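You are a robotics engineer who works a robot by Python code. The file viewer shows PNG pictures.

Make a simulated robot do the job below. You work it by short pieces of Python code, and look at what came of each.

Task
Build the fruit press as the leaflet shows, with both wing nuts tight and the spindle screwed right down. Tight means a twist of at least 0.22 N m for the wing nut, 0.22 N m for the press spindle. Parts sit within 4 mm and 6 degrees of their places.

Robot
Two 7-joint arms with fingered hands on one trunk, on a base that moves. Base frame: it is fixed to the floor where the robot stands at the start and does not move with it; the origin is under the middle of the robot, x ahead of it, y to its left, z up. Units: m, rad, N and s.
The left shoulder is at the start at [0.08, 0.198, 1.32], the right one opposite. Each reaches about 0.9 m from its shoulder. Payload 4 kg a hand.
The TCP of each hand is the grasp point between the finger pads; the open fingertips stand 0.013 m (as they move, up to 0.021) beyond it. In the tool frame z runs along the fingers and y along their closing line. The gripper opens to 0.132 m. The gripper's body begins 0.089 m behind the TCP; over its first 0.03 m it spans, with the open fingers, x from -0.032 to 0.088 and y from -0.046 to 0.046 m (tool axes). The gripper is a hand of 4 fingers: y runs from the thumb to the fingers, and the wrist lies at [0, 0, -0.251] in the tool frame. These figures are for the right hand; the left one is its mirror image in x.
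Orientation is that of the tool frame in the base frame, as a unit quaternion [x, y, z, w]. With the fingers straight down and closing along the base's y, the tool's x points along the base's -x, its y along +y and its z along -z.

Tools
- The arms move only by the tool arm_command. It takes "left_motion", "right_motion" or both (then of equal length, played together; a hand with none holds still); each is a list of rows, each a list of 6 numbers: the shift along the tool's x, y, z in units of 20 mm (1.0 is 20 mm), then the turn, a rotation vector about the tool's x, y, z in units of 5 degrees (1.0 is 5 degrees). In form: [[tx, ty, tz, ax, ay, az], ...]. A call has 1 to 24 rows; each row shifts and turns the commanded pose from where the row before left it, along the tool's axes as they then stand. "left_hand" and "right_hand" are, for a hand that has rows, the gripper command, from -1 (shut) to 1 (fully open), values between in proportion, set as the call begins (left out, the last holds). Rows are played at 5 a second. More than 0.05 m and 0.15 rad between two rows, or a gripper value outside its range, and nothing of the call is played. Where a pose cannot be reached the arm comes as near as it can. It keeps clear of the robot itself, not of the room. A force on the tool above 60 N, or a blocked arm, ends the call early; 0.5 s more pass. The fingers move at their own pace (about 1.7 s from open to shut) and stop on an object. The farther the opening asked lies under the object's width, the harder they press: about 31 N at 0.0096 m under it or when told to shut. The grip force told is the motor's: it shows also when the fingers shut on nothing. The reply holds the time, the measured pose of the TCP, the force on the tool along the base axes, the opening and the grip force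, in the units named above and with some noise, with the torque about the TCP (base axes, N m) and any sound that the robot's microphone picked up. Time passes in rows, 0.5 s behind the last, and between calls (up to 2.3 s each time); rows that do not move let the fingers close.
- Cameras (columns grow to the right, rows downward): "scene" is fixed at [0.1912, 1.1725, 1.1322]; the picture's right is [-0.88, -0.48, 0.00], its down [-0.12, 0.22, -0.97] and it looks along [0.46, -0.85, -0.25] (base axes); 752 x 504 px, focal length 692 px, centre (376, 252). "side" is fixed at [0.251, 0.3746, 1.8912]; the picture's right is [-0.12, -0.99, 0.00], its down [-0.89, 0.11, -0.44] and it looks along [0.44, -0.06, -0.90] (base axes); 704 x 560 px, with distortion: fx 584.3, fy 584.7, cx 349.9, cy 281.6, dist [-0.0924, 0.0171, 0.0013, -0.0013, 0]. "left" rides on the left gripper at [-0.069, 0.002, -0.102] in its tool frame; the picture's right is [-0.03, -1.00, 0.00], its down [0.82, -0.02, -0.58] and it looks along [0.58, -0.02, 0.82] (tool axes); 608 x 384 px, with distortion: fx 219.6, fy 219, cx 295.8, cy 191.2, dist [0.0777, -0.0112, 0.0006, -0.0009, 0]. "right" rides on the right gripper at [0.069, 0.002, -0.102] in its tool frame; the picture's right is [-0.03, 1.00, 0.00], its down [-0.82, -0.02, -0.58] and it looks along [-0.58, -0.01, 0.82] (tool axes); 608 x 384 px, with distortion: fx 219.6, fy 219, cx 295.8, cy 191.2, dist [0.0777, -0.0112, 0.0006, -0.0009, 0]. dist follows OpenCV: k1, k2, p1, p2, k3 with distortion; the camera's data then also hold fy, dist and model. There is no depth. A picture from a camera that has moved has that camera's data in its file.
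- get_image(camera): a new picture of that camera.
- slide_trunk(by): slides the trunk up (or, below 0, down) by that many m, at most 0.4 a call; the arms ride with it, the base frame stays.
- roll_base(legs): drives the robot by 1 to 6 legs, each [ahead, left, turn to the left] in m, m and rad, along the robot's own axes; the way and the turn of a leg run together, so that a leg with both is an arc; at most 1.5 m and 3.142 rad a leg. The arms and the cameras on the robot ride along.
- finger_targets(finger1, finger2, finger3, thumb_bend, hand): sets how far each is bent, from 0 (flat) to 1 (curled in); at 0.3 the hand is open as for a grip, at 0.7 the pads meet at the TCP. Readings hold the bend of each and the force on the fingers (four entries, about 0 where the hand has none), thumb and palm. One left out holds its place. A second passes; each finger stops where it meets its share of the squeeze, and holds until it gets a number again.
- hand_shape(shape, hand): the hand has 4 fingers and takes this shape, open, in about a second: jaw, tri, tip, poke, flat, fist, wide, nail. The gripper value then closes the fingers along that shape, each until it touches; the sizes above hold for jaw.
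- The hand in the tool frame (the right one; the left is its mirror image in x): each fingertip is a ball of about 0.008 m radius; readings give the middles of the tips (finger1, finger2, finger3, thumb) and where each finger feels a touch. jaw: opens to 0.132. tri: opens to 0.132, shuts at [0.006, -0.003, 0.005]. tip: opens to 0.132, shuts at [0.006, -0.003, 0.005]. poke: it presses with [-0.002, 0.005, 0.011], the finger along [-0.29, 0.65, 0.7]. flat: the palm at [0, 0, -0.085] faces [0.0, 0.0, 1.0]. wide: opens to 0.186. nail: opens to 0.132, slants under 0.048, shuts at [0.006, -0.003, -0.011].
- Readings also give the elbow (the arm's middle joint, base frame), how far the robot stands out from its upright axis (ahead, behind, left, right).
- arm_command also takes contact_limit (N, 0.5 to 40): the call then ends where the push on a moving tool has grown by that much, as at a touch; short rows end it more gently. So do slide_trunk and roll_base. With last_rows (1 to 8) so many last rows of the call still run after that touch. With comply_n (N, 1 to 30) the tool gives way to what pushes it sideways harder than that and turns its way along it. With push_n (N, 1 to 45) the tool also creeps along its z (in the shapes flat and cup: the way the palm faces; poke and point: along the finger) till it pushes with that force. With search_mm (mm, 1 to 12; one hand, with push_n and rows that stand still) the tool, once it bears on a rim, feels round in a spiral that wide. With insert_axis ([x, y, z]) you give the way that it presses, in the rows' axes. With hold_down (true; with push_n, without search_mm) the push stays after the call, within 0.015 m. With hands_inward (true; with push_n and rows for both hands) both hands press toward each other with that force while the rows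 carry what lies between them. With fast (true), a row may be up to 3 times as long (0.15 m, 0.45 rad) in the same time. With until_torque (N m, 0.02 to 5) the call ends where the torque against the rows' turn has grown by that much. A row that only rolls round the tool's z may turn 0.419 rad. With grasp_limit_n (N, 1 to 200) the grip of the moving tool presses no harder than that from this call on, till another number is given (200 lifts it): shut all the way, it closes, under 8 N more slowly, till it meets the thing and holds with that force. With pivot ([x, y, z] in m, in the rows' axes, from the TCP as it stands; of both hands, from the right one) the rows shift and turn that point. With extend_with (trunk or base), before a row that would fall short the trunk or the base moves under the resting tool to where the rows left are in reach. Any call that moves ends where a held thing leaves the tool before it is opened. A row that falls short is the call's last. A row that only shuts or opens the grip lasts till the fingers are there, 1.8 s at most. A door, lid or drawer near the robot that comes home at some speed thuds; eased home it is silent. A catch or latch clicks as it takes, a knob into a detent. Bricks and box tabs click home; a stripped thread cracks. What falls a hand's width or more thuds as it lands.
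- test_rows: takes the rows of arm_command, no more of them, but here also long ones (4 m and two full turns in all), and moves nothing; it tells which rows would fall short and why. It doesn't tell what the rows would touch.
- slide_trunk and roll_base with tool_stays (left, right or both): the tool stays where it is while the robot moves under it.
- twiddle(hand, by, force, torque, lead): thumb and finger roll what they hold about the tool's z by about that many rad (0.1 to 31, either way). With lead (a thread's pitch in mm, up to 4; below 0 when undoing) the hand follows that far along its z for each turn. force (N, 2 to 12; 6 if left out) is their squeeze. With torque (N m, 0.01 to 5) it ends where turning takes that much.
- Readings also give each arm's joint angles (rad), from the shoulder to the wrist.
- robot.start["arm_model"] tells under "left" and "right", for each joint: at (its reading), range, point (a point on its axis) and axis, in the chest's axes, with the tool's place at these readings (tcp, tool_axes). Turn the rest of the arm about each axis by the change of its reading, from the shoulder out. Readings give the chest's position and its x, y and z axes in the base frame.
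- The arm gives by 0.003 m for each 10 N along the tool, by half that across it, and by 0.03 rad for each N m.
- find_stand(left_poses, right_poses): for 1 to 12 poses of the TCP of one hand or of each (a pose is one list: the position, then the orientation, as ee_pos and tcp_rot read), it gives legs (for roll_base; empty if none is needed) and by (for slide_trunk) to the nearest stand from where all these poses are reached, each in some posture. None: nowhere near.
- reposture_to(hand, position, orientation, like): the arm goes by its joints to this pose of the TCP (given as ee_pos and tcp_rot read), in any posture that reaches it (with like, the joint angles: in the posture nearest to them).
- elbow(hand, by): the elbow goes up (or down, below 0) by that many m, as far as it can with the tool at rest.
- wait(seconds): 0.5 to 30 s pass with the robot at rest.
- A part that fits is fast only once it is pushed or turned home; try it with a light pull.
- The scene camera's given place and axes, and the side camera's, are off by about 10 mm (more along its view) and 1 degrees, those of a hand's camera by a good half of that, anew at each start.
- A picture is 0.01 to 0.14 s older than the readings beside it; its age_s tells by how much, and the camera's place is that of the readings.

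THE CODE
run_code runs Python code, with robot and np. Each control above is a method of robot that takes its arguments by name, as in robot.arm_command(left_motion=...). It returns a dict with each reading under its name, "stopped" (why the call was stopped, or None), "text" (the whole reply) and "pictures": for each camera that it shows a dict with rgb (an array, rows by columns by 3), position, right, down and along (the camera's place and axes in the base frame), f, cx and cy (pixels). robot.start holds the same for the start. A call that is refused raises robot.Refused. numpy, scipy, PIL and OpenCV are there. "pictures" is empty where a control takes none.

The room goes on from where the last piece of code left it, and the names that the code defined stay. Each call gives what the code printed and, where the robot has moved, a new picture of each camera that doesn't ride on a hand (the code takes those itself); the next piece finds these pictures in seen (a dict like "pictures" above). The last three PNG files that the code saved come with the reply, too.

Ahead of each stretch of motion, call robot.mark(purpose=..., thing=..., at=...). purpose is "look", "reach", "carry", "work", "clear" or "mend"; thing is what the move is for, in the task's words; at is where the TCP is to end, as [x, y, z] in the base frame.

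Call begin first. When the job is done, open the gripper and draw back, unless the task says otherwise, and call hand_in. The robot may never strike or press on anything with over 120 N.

Request:
begin()

```text
The code runs in /workdir/runs/start0.
t: 0.0
left_ee_pos: [0.343, 0.1826, 0.9751]
left_tcp_rot: [0.001, 1.0, 0.001, 0.0]
left_force: [-0.1, 0.4, -0.1]
left_wrist_torque: [-0.01, -0.02, 0.01]
left_width: 0.1319
left_finger_force: 0.1
left_shape: jaw
left_bend: [0.3, 0.3, 0.3, 0.3]
left_finger forces: [0.0, 0.0, 0.0, 0.0, 0.1, 0.1]
left_fingertips: [[-0.0188, 0.0744, 0.0053], [0.0185, 0.0745, 0.004], [0.0177, -0.0738, 0.0055], [-0.0182, -0.0735, 0.0051]]
left_joint angles: [-0.054, -1.08, 1.66, 1.464, 1.908, 2.796, -2.751]
left_elbow: [0.0552, 0.1991, 1.1214]
right_ee_pos: [0.312, -0.0563, 0.9764]
right_tcp_rot: [0.0, 1.0, 0.0, 0.0]
right_force: [1.1, 0.2, -0.3]
right_wrist_torque: [-0.01, -0.02, -0.01]
right_width: 0.1319
right_finger_force: 0.0
right_shape: jaw
right_bend: [0.3, 0.3, 0.3, 0.3]
right_finger forces: [0.0, 0.0, 0.0, 0.1, 0.0, 0.0]
right_fingertips: [[0.0191, 0.0739, 0.0044], [-0.0182, 0.0746, 0.0051], [-0.0183, -0.0738, 0.0054], [0.0184, -0.0741, 0.0059]]
right_joint angles: [-0.545, -1.011, 1.634, 1.436, 1.847, 2.861, 0.822]
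right_elbow: [0.0655, -0.2066, 1.1169]
trunk travel left (down, up): [-0.729, 0.111]
robot x, y, heading: [-0.0025, 0.001, -0.002]
stands out: [0.437, 0.275, 0.275, 0.35]
chest position: [0.0017, 0.0012, 1.3205]
chest axes: [[1.0, 0.0, -0.0006], [0.0, 1.0, -0.0001], [0.0006, 0.0001, 1.0]]
at 0 s; pictures: scene, side
```

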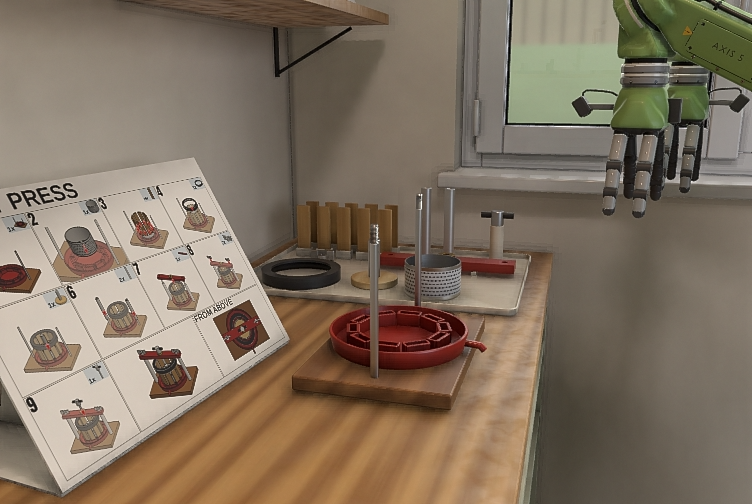

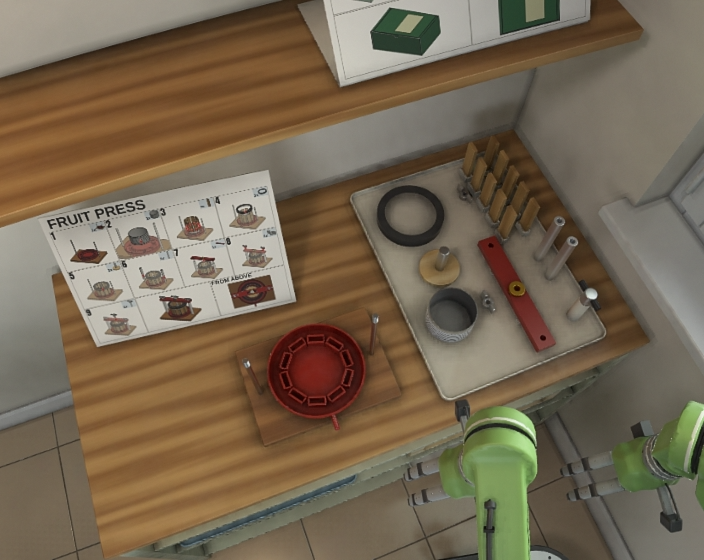

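```python
from PIL import Image
import cv2, json
print(robot.start.keys())
P=robot.start['pictures']
for k,v in P.items():
    print(k,{a:(b if a!='rgb' else b.shape) for a,b in v.items()})
def crop(img,box,s,name):
    im=Image.fromarray(img).crop(box)
    im=im.resize((int(im.width*s),int(im.height*s)),Image.LANCZOS)
    im.save(name)
crop(P['scene']['rgb'],(0,150,300,504),4,'a.png')
crop(P['side']['rgb'],(30,160,310,360),5,'b.png')
crop(P['side']['rgb'],(340,120,640,410),4,'c.png')
print(robot.start['arm_model'])
```

```text
dict_keys(['stopped', 'text', 't', 'left_ee_pos', 'left_tcp_rot', 'left_force', 'left_wrist_torque', 'left_width', 'left_finger_force', 'left_shape', 'left_bend', 'left_finger forces', 'left_fingertips', 'left_joint angles', 'left_elbow', 'right_ee_pos', 'right_tcp_rot', 'right_force', 'right_wrist_torque', 'right_width', 'right_finger_force', 'right_shape', 'right_bend', 'right_finger forces', 'right_fingertips', 'right_joint angles', 'right_elbow', 'trunk travel left (down, up)', 'robot x, y, heading', 'stands out', 'chest position', 'chest axes', 'pictures', 'arm_model'])
scene {'position': array([0.1912, 1.1725, 1.1322]), 'right': array([-0.8781, -0.4785,  0.    ]), 'down': array([-0.1178,  0.2162, -0.9692]), 'along': array([ 0.4638, -0.851 , -0.2463]), 'f': 692.4, 'cx': 376.0, 'cy': 252.0, 'age_s': 0.092, 'rgb': (504, 752, 3)}
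right {'position': array([ 0.2424, -0.0547,  1.0769]), 'right': array([2.390e-02, 9.997e-01, 9.000e-04]), 'down': array([ 0.816 , -0.02  ,  0.5777]), 'along': array([ 0.5775, -0.013 , -0.8163]), 'f': 219.6, 'cx': 295.8, 'cy': 191.2, 'fy': 219.0, 'dist': array([ 0.0777, -0.0112,  0.0006, -0.0009,  0.    ]), 'model': 'radial', 'age_s': 0.077, 'rgb': (384, 608, 3)}
left {'position': array([0.4105, 0.1854, 1.0771]), 'right': array([ 2.670e-02, -9.997e-01,  5.000e-04]), 'down': array([-0.8166, -0.0215,  0.5768]), 'along': array([-0.5766, -0.0158, -0.8168]), 'f': 219.6, 'cx': 295.8, 'cy': 191.2, 'fy': 219.0, 'dist': array([ 0.0777, -0.0112,  0.0006, -0.0009,  0.    ]), 'model': 'radial', 'age_s': 0.075, 'rgb': (384, 608, 3)}
side {'position': array([0.251 , 0.3746, 1.8912]), 'right': array([-0.1242, -0.9923,  0.    ]), 'down': array([-0.889 ,  0.1113, -0.4442]), 'along': array([ 0.4407, -0.0552, -0.8959]), 'f': 584.3, 'cx': 349.9, 'cy': 281.6, 'fy': 584.7, 'dist': array([-0.0924,  0.0171,  0.0013, -0.0013,  0.    ]), 'model': 'radial', 'age_s': 0.077, 'rgb': (560, 704, 3)}
{'left': {'at': [-0.05393, -1.08123, 1.65998, 1.46503, 1.90747, 2.79549, -2.75099], 'range': [[-1.8675, 1.8675], [-1.15192, 2.16421], [-0.45379, 1.65806], [0.03491, 2.56563], [-2.86234, 2.86234], [-2.86234, 2.86234], [-3.00197, 3.00197]], 'point': [[0.0791, 0.1973, 0.1003], [0.0792, 0.1973, 0.0002], [-0.0688, 0.2053, -0.0789], [0.0531, 0.1988, -0.1997], [0.1563, 0.1932, -0.1872], [0.3407, 0.1832, -0.0925], [0.3408, 0.1832, -0.1625]], 'axis': [[-0.0006, -0.0001, 1.0], [-0.0539, -0.9985, -0.0002], [-0.0539, -0.9985, -0.0002], [-0.0539, -0.9985, -0.0002], [-0.8886, 0.0481, -0.4562], [-0.8014, 0.3296, 0.4992], [-0.0012, 0.0002, 1.0]], 'slides': [False, False, False, False, False, False, False], 'tcp': [0.341, 0.1832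, -0.3439], 'tool_axes': [[-1.0, -0.0002, -0.0012], [-0.0002, 1.0, -0.0002], [0.0012, -0.0002, -1.0]]}, 'right': {'at': [-0.54489, -1.0102, 1.63398, 1.43693, 1.84708, 2.86007, 0.82135], 'range': [[-1.8675, 1.8675], [-1.15192, 2.16421], [-0.45379, 1.65806], [0.03491, 2.56563], [-2.86234, 2.86234], [-2.86234, 2.86234], [-3.00197, 3.00197]], 'point': [[0.0791, -0.1977, 0.1002], [0.0792, -0.1977, 0.0002], [-0.0424, -0.2714, -0.0892], [0.0666, -0.2054, -0.2044], [0.1547, -0.152, -0.1902], [0.3112, -0.0571, -0.0924], [0.3113, -0.057, -0.1624]], 'axis': [[0.0006, 0.0001, -1.0], [0.5184, -0.8551, 0.0002], [0.5184, -0.8551, 0.0002], [0.5184, -0.8551, 0.0002], [0.7542, 0.4573, 0.4712], [0.5905, 0.6341, -0.4992], [0.001, 0.0006, -1.0]], 'slides': [False, False, False, False, False, False, False], 'tcp': [0.3115, -0.0569, -0.3438], 'tool_axes': [[-1.0, 0.0001, -0.001], [0.0001, 1.0, 0.0006], [0.001, 0.0006, -1.0]]}}
at 0 s; pictures: a.png, b.png, c.png
```

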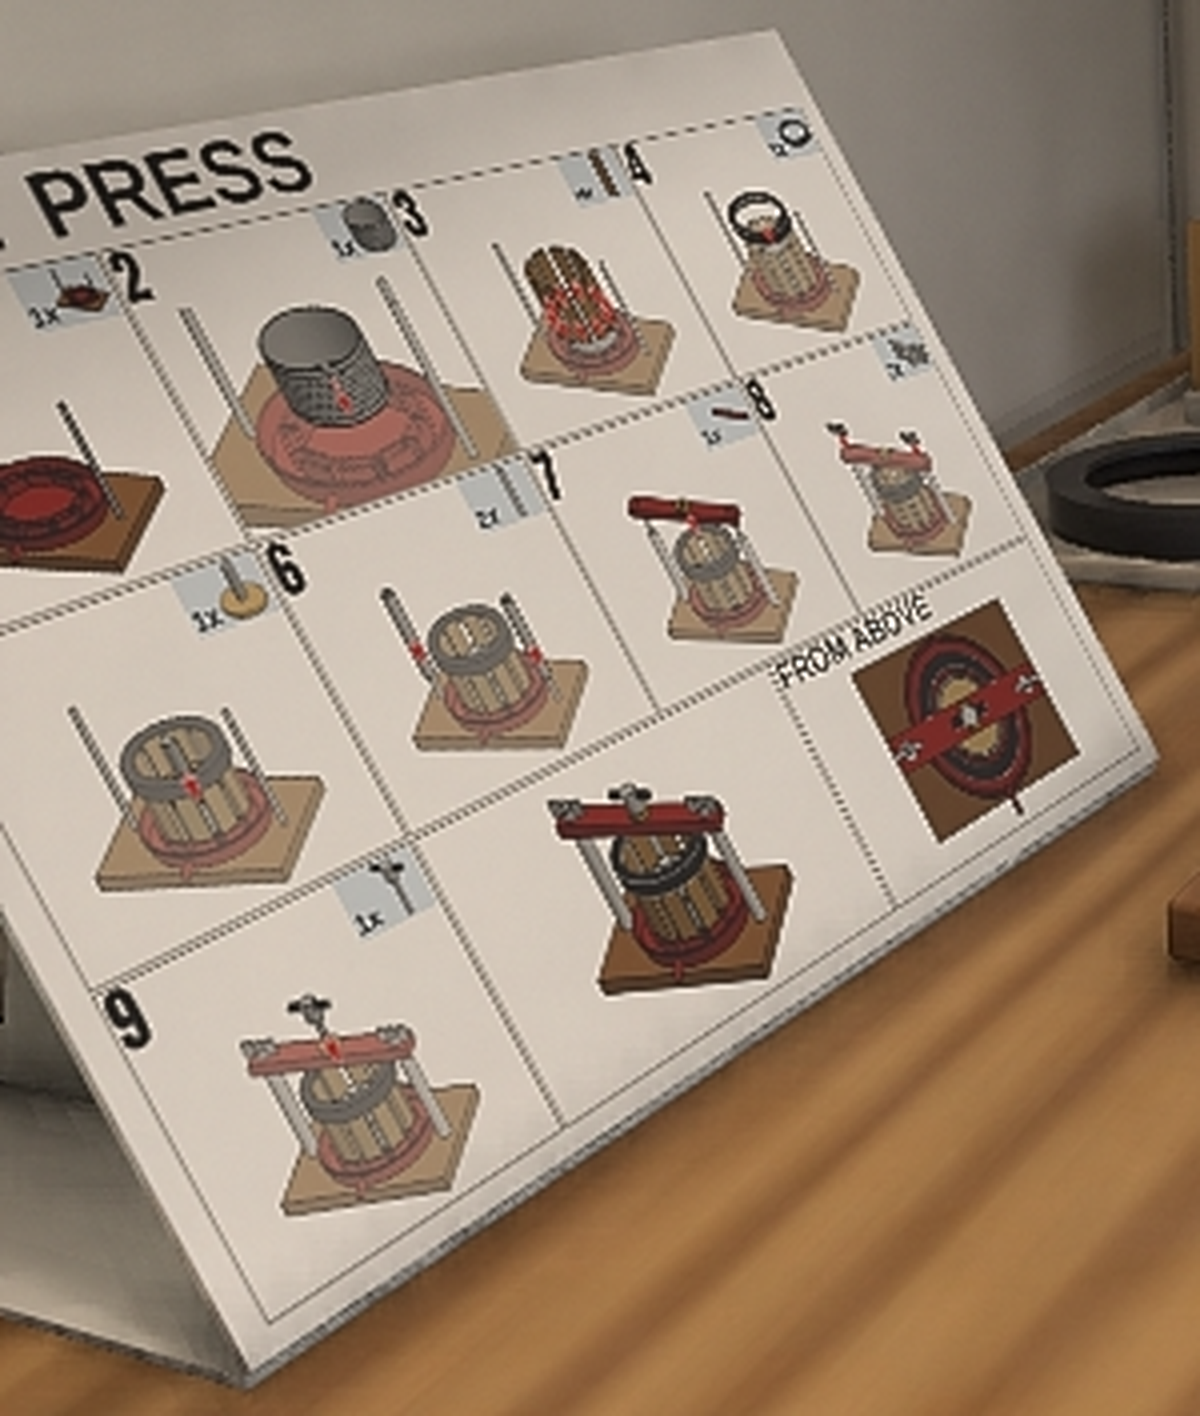

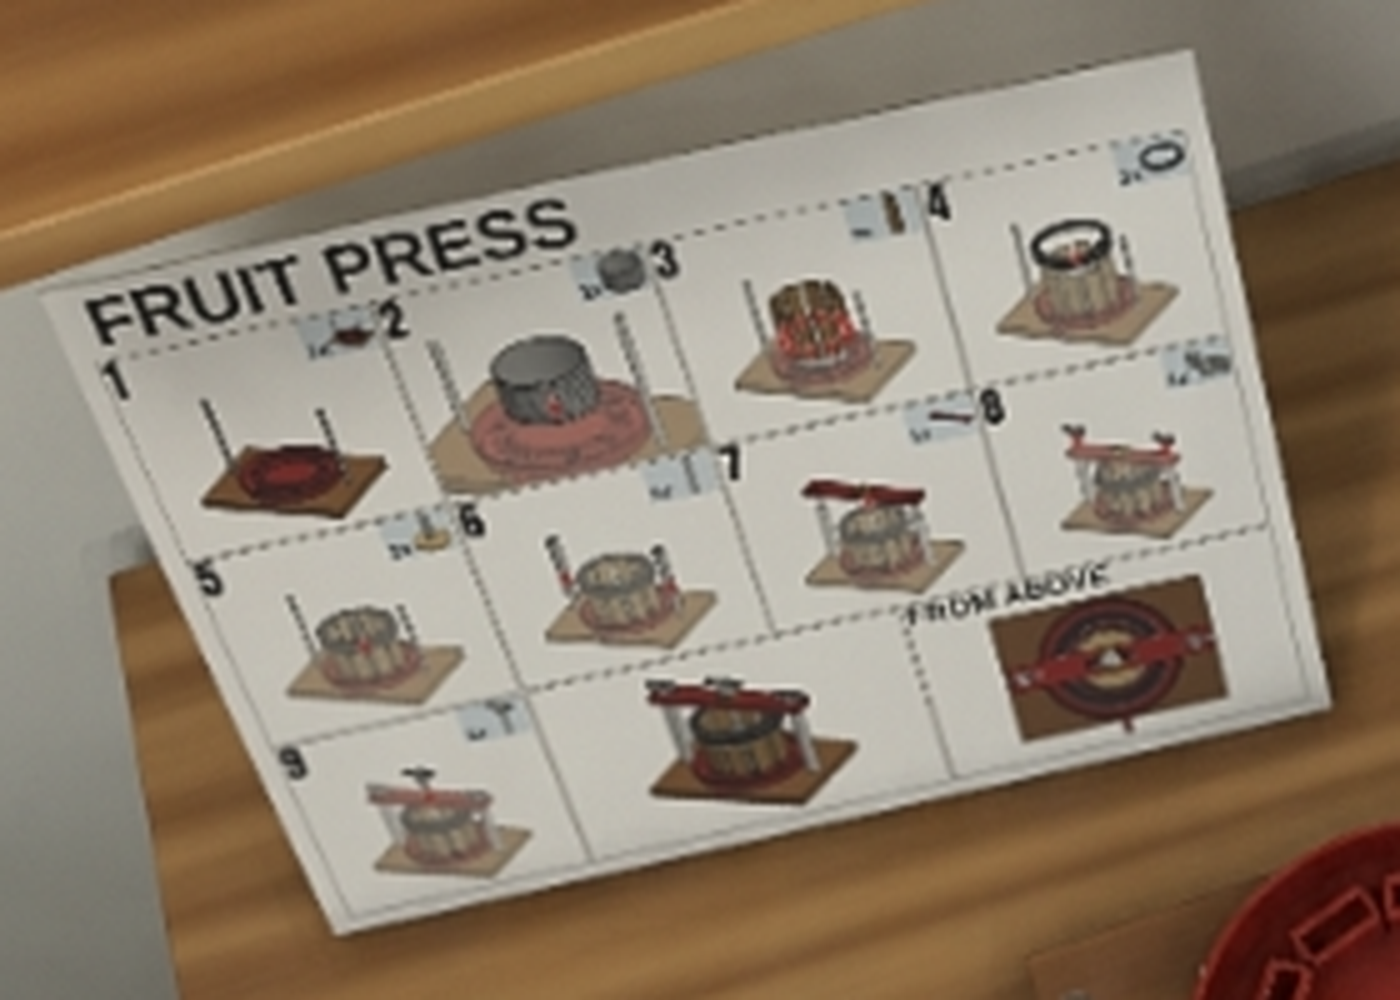

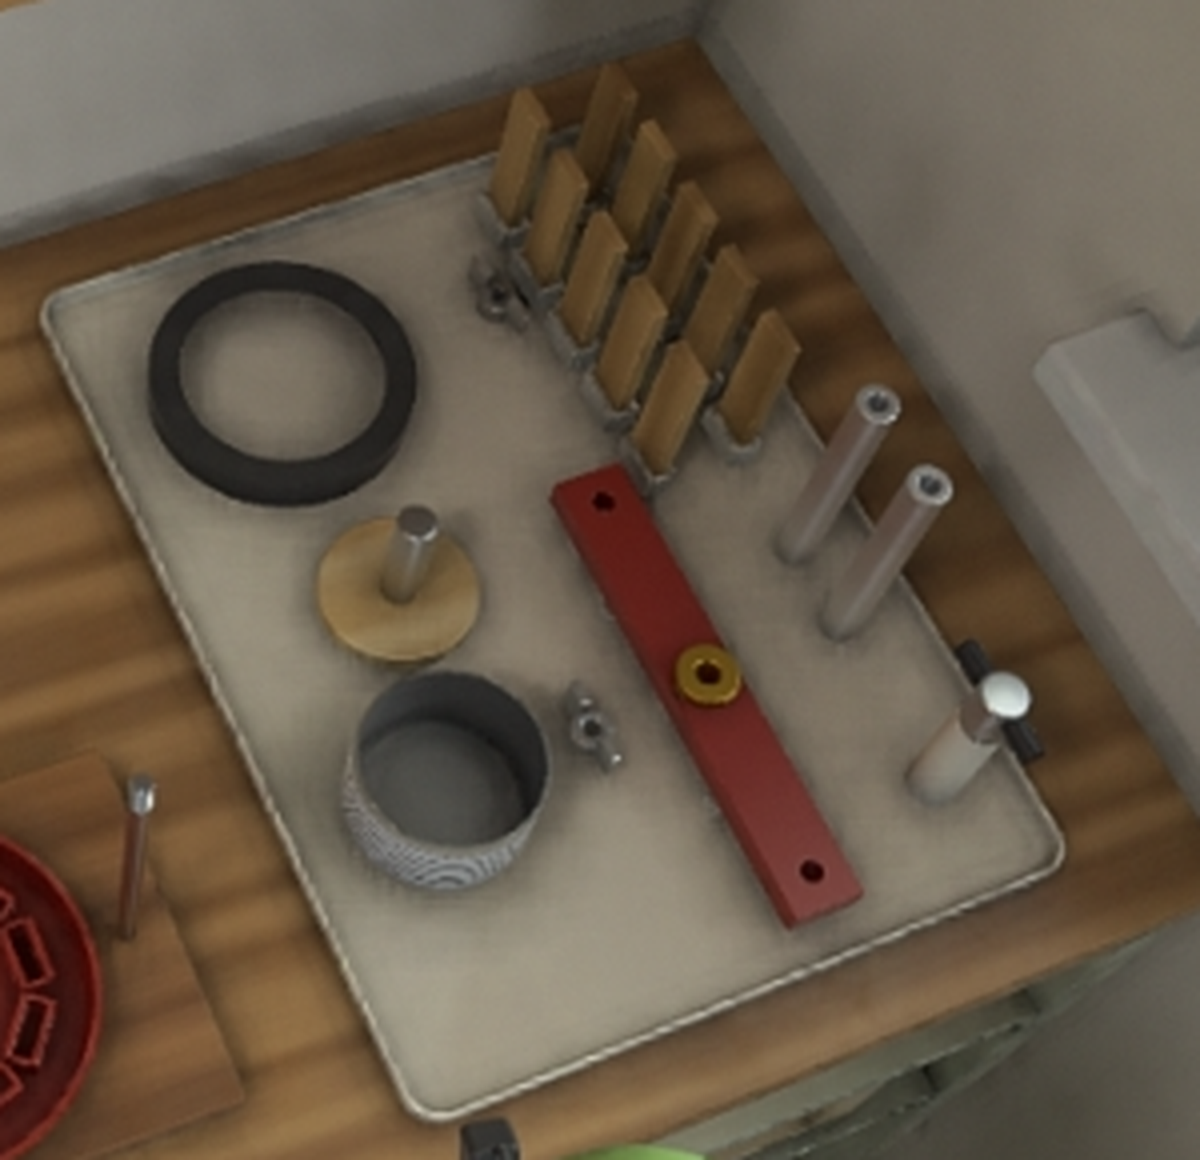

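```python
def grab(cam,n=6):
    ims=[];
    for i in range(n):
        r=robot.get_image(camera=cam)
        p=r['pictures'][cam]
        ims.append(p['rgb'].astype(np.float32))
    p=dict(p); p['rgb']=np.clip(np.mean(ims,0),0,255).astype(np.uint8)
    return p,r
S0,r=grab('scene',8); D0,r=grab('side',8)
print(r['text'])
crop(S0['rgb'],(240,170,560,430),4.5,'a.png')
crop(D0['rgb'],(220,290,420,460),6,'b.png')
im=np.concatenate([P['left']['rgb'],P['right']['rgb']],0)
crop(im,(0,0,608,768),1.6,'c.png')
```

```text
taken
at 0 s; pictures: a.png, b.png, c.png
```

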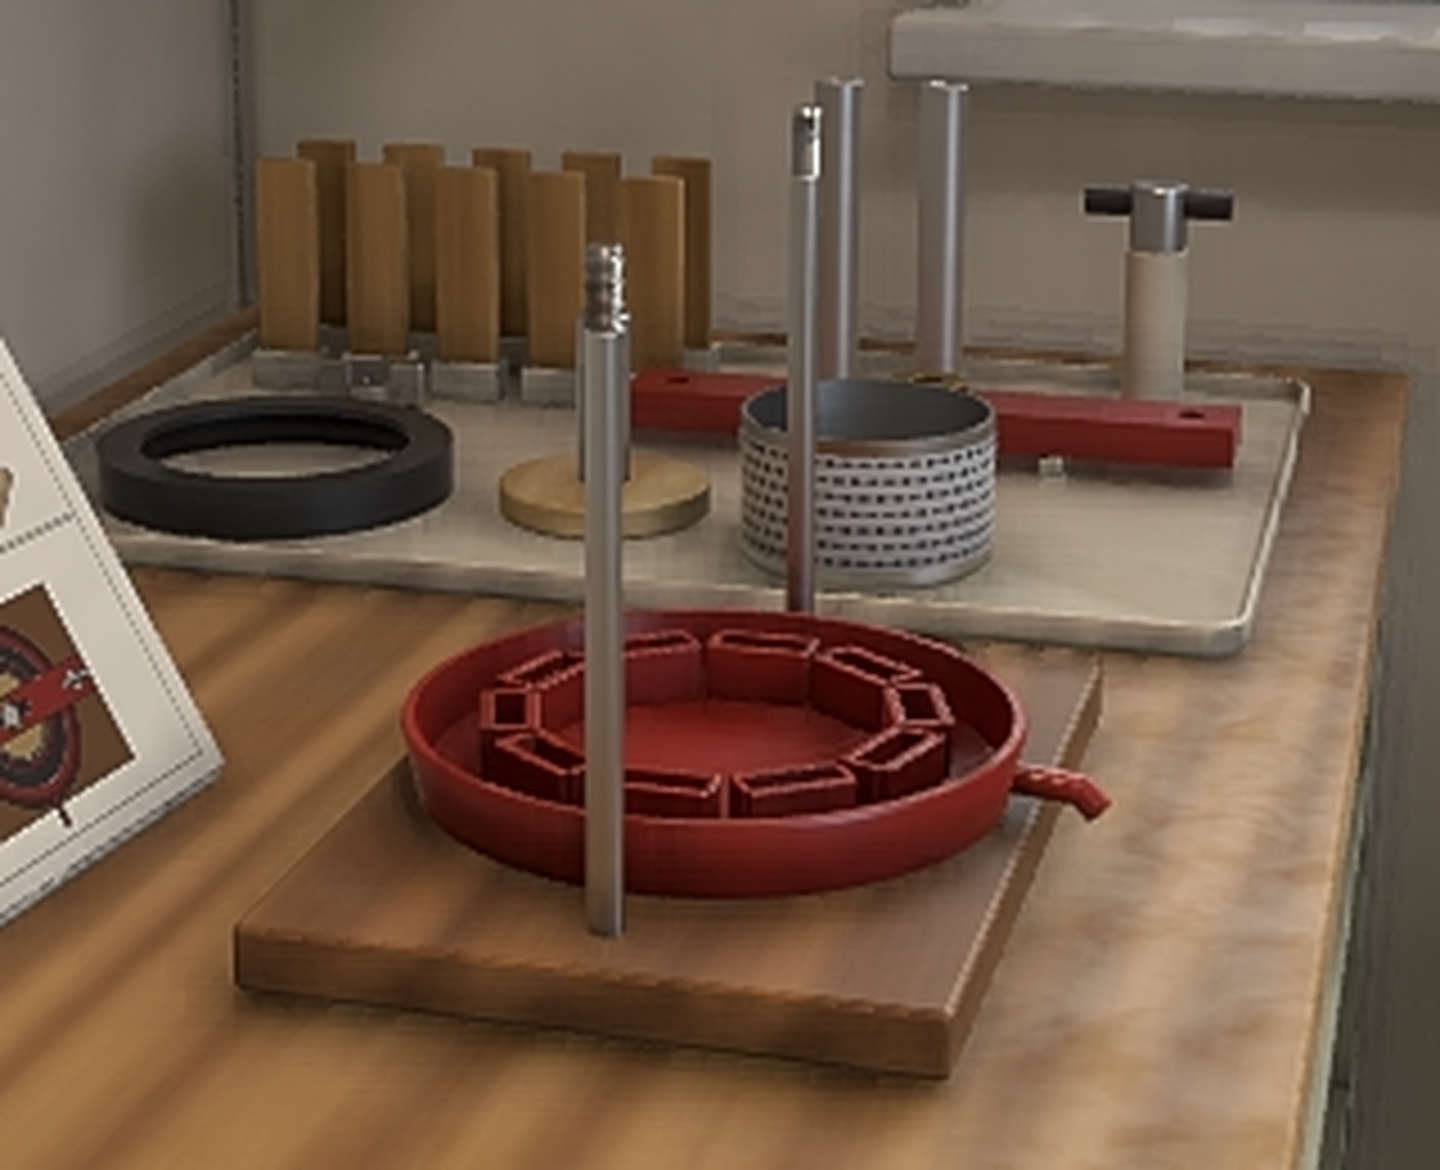

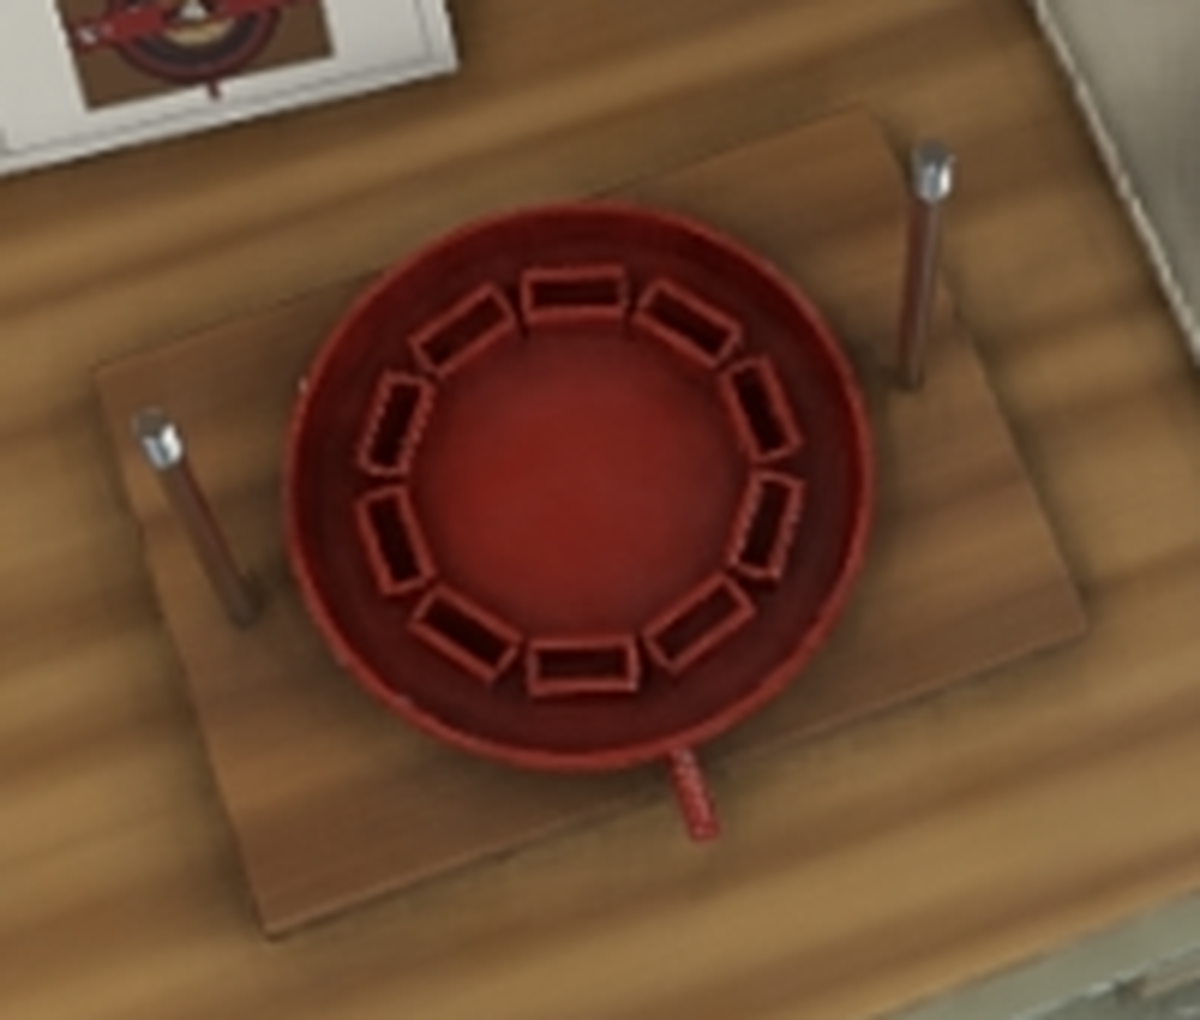

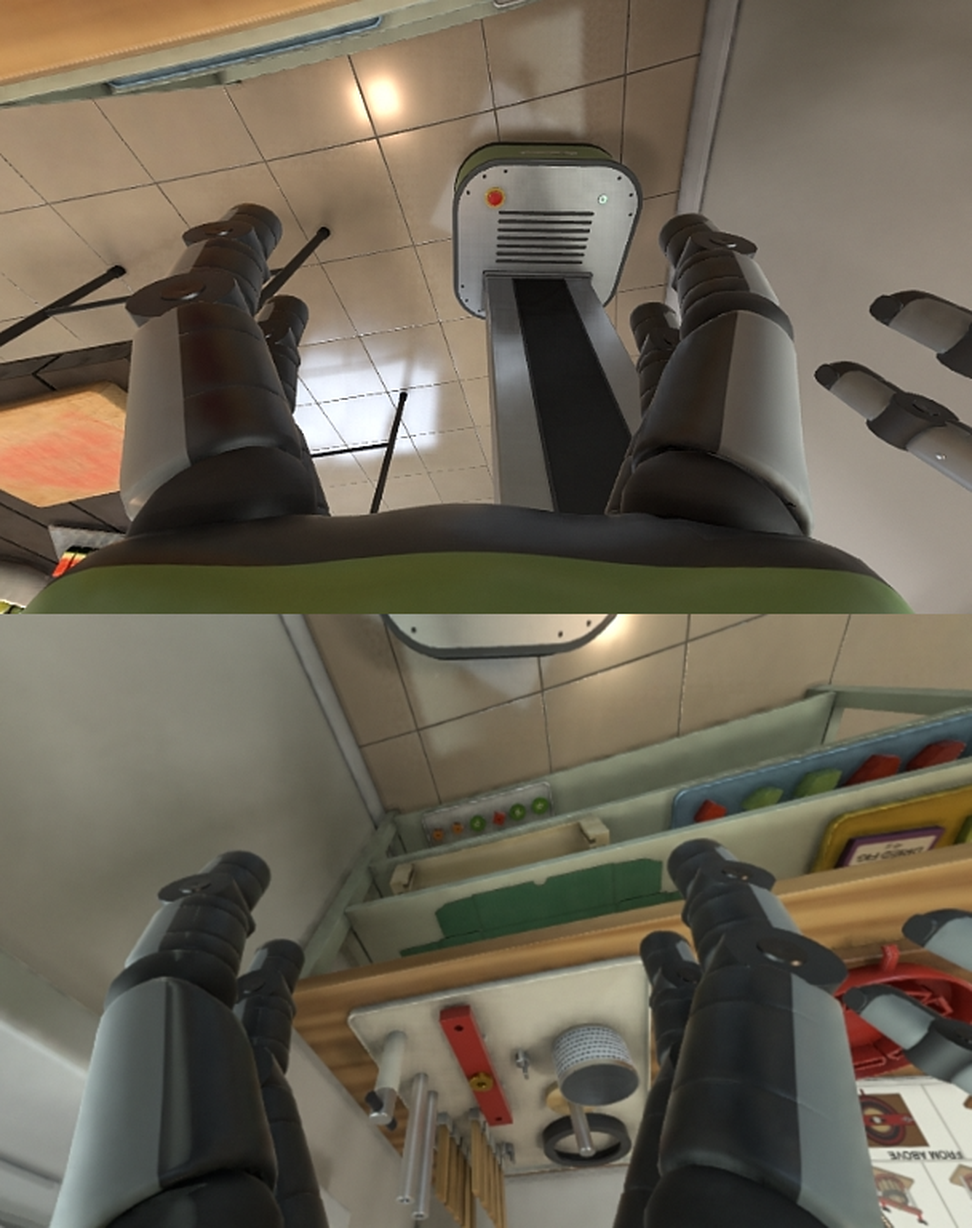

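```python
from scipy.spatial.transform import Rotation as Rot
from scipy.optimize import least_squares
np.set_printoptions(precision=4,suppress=True,linewidth=160)
def KD(c):
    K=np.array([[c['f'],0,c['cx']],[0,c.get('fy',c['f']),c['cy']],[0,0,1.]])
    d=np.array(c.get('dist',np.zeros(5)),float)
    return K,d
def Rc(c):
    M=np.array([c['right'],c['down'],c['along']],float).T
    u,s,vt=np.linalg.svd(M); return u@vt
def proj(c,X):
    X=np.atleast_2d(np.array(X,float)); K,d=KD(c)
    Y=(X-c['position'])@Rc(c)
    x=Y[:,0]/Y[:,2]; y=Y[:,1]/Y[:,2]; r2=x*x+y*y
    k=1+d[0]*r2+d[1]*r2**2+d[4]*r2**3
    xd=x*k+2*d[2]*x*y+d[3]*(r2+2*x*x); yd=y*k+d[2]*(r2+2*y*y)+2*d[3]*x*y
    return np.stack([K[0,0]*xd+K[0,2],K[1,1]*yd+K[1,2]],1)
def ray(c,uv):
    K,d=KD(c)
    p=cv2.undistortPointsIter(np.array(uv,float).reshape(-1,1,2),K,d,None,None,(cv2.TERM_CRITERIA_COUNT|cv2.TERM_CRITERIA_EPS,50,1e-9)).reshape(-1,2)
    v=np.c_[p,np.ones(len(p))]@Rc(c).T
    v/=np.linalg.norm(v,axis=1)[:,None]
    return v if len(v)>1 else v[0]
def onz(c,uv,z):
    v=np.atleast_2d(ray(c,uv)); t=(z-c['position'][2])/v[:,2]
    o=c['position']+v*t[:,None]
    return o if len(o)>1 else o[0]
def tri(obs):
    A=np.zeros((3,3));b=np.zeros(3)
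    for c,uv in obs:
        v=ray(c,uv);M=np.eye(3)-np.outer(v,v);A+=M;b+=M@c['position']
    X=np.linalg.solve(A,b)
    return X,[ (proj(c,X)[0]-np.array(uv)).round(1) for c,uv in obs]
def sc(x,y): return (240+x/4.5-0.5,170+y/4.5-0.5)
def sd(x,y): return (220+x/6-0.5,290+y/6-0.5)
def st(x,y): return (340+x/4-0.5,120+y/4-0.5)
pairs={'rodL top':(sc(604,245),sd(152,422)),'rodR top':(sc(808,105),sd(932,155)),
'rodL foot':(sc(606,932),sd(245,618)),'boardFL':(sc(948,1015),sd(270,935)),'boardBL':(sc(236,925),sd(95,373)),'boardFR':(sc(1101,665),sd(1087,630)),
'spout':(sc(1100,808),sd(705,835)),'sleeve1':(sc(838,82),st(878,403)),'sleeve2':(sc(944,85),st(930,485)),'spindle':(sc(1160,186),st(1006,693)),
'beamhole1':(sc(678,380),st(603,501)),'beamhole2':(sc(1191,414),st(812,871)),'plate stem':(sc(603,320),st(417,523)),
'stave A1':(sc(286,160),st(536,105)),'stave A5':(sc(652,178),st(694,358)),'stave B1':(sc(326,143),st(624,78)),'stave B5':(sc(681,158),st(787,328)),
'basket':(sc(868,412),st(452,760)),'hoop':(sc(275,435),st(284,372)),'pan':(sc(716,712),sd(580,485))}
for k,(a,b) in pairs.items():
    X,e=tri([(S0,a),(D0,b)]);print(k,X,e)
```

```text
rodL top [0.5704 0.5032 0.9737] [array([-8.9, -3.5]), array([3.2, 5.8])]
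rodR top [0.6206 0.2798 0.9734] [array([-8.3, -3.1]), array([3.4, 6.7])]
rodL foot [0.5684 0.5046 0.787 ] [array([-7.9, -2.8]), array([2.2, 4.7])]
boardFL [0.4685 0.5047 0.7852] [array([-6.9, -2.2]), array([1.5, 4.1])]
boardBL [0.6574 0.5483 0.7876] [array([-8. , -3.2]), array([2.6, 4.5])]
boardFR [0.5295 0.2365 0.7846] [array([-7.7, -2.2]), array([2.3, 5.8])]
spout [0.4805 0.3667 0.7893] [array([-7.2, -2.1]), array([1.8, 4.9])]
sleeve1 [ 0.7972 -0.1207  0.9138] [array([-7.9, -3. ]), array([4.1, 7.8])]
sleeve2 [ 0.749  -0.1327  0.9138] [array([-7.7, -2.7]), array([3.9, 7.7])]
spindle [ 0.6531 -0.1577  0.8707] [array([-7.9, -2.3]), array([3.7, 7.8])]
beamhole1 [ 0.8231 -0.0117  0.7938] [array([-8.3, -3.2]), array([3.8, 7.3])]
beamhole2 [ 0.6035 -0.068   0.7907] [array([-7.7, -2.2]), array([3.1, 7. ])]
plate stem [0.7946 0.1057 0.8483] [array([-8.2, -3.3]), array([3.7, 6.9])]
stave A1 [ 1.0274 -0.0063  0.8778] [array([-8.1, -3.9]), array([4.4, 7.3])]
stave A5 [ 0.8572 -0.0511  0.8756] [array([-8. , -3.3]), array([4.1, 7.5])]
stave B1 [ 1.0415 -0.0603  0.8762] [array([-7.9, -3.8]), array([4.4, 7.4])]
stave B5 [ 0.8704 -0.1055  0.8748] [array([-7.7, -3.1]), array([4. , 7.4])]
basket [0.6739 0.1099 0.825 ] [array([-7.7, -2.7]), array([3.1, 6.5])]
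hoop [0.9285 0.1457 0.7928] [array([-7.8, -3.5]), array([3.7, 6.2])]
pan [0.5925 0.3927 0.808 ] [array([-7.2, -2.5]), array([2.3, 4.8])]
at 0 s; pictures: none, as the robot has not moved
```

```python
from PIL import ImageDraw
def tips_world(r,h):
    R=Rot.from_quat(r[h+'_tcp_rot']).as_matrix()
    return np.array(r[h+'_ee_pos'])+np.array(r[h+'_fingertips'])@R.T
def view(c,box,s,name,pts=None,grid=0,lines=None,gain=1.0,ret=False):
    a=c['rgb'].astype(np.float32)
    if gain!=1.0: a=255*(a/255)**(1/gain)
    im=Image.fromarray(np.clip(a,0,255).astype(np.uint8)).crop(box)
    im=im.resize((int(im.width*s),int(im.height*s)),Image.BICUBIC)
    d=ImageDraw.Draw(im)
    T=lambda p:((p[0]+0.5-box[0])*s,(p[1]+0.5-box[1])*s)
    if grid:
        for x in range((box[0]//grid+1)*grid,box[2],grid):
            X=T((x,0))[0]; d.line([(X,0),(X,8)],fill=(255,255,0)); d.text((X+2,8),str(x),fill=(255,255,0))
            for y in range((box[1]//grid+1)*grid,box[3],grid):
                Y=T((0,y))[1]; d.ellipse([X-1,Y-1,X+1,Y+1],fill=(255,255,0))
        for y in range((box[1]//grid+1)*grid,box[3],grid):
            Y=T((0,y))[1]; d.line([(0,Y),(8,Y)],fill=(255,255,0)); d.text((10,Y-5),str(y),fill=(255,255,0))
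    if pts is not None:
        for p in np.atleast_2d(pts):
            X,Y=T(p); d.line([(X-4,Y),(X+4,Y)],fill=(0,255,255)); d.line([(X,Y-4),(X,Y+4)],fill=(0,255,255))
    if lines is not None:
        for L in lines: d.line([T(p) for p in L],fill=(0,255,0),width=1)
    if ret: return im
    im.save(name)
r0=robot.start
TW=np.r_[tips_world(r0,'left'),tips_world(r0,'right')]
print(proj(S0,TW)); print(proj(D0,TW))
view(S0,(560,80,752,240),7,'a.png',proj(S0,TW),grid=10)
view(D0,(390,430,640,530),6,'b.png',proj(D0,TW),grid=10)
R0,_=grab('right',8); L0,_=grab('left',8)
view(R0,(200,190,420,384),6.5,'c.png',grid=10)
```

```text
[[598.1191 205.1063]
 [628.2904 206.6544]
 [644.9844 191.4811]
 [619.2928 189.3579]
 [675.977  183.0809]
 [650.2285 181.8792]
 [662.1366 171.0266]
 [684.8552 172.6461]]
[[417.3346 477.0152]
 [421.4656 502.2257]
 [516.8161 488.0174]
 [511.3874 464.2357]
 [579.8833 500.5269]
 [572.8101 475.7406]
 [661.4493 461.2154]
 [668.9889 484.9645]]
at 0 s; pictures: a.png, b.png, c.png
```

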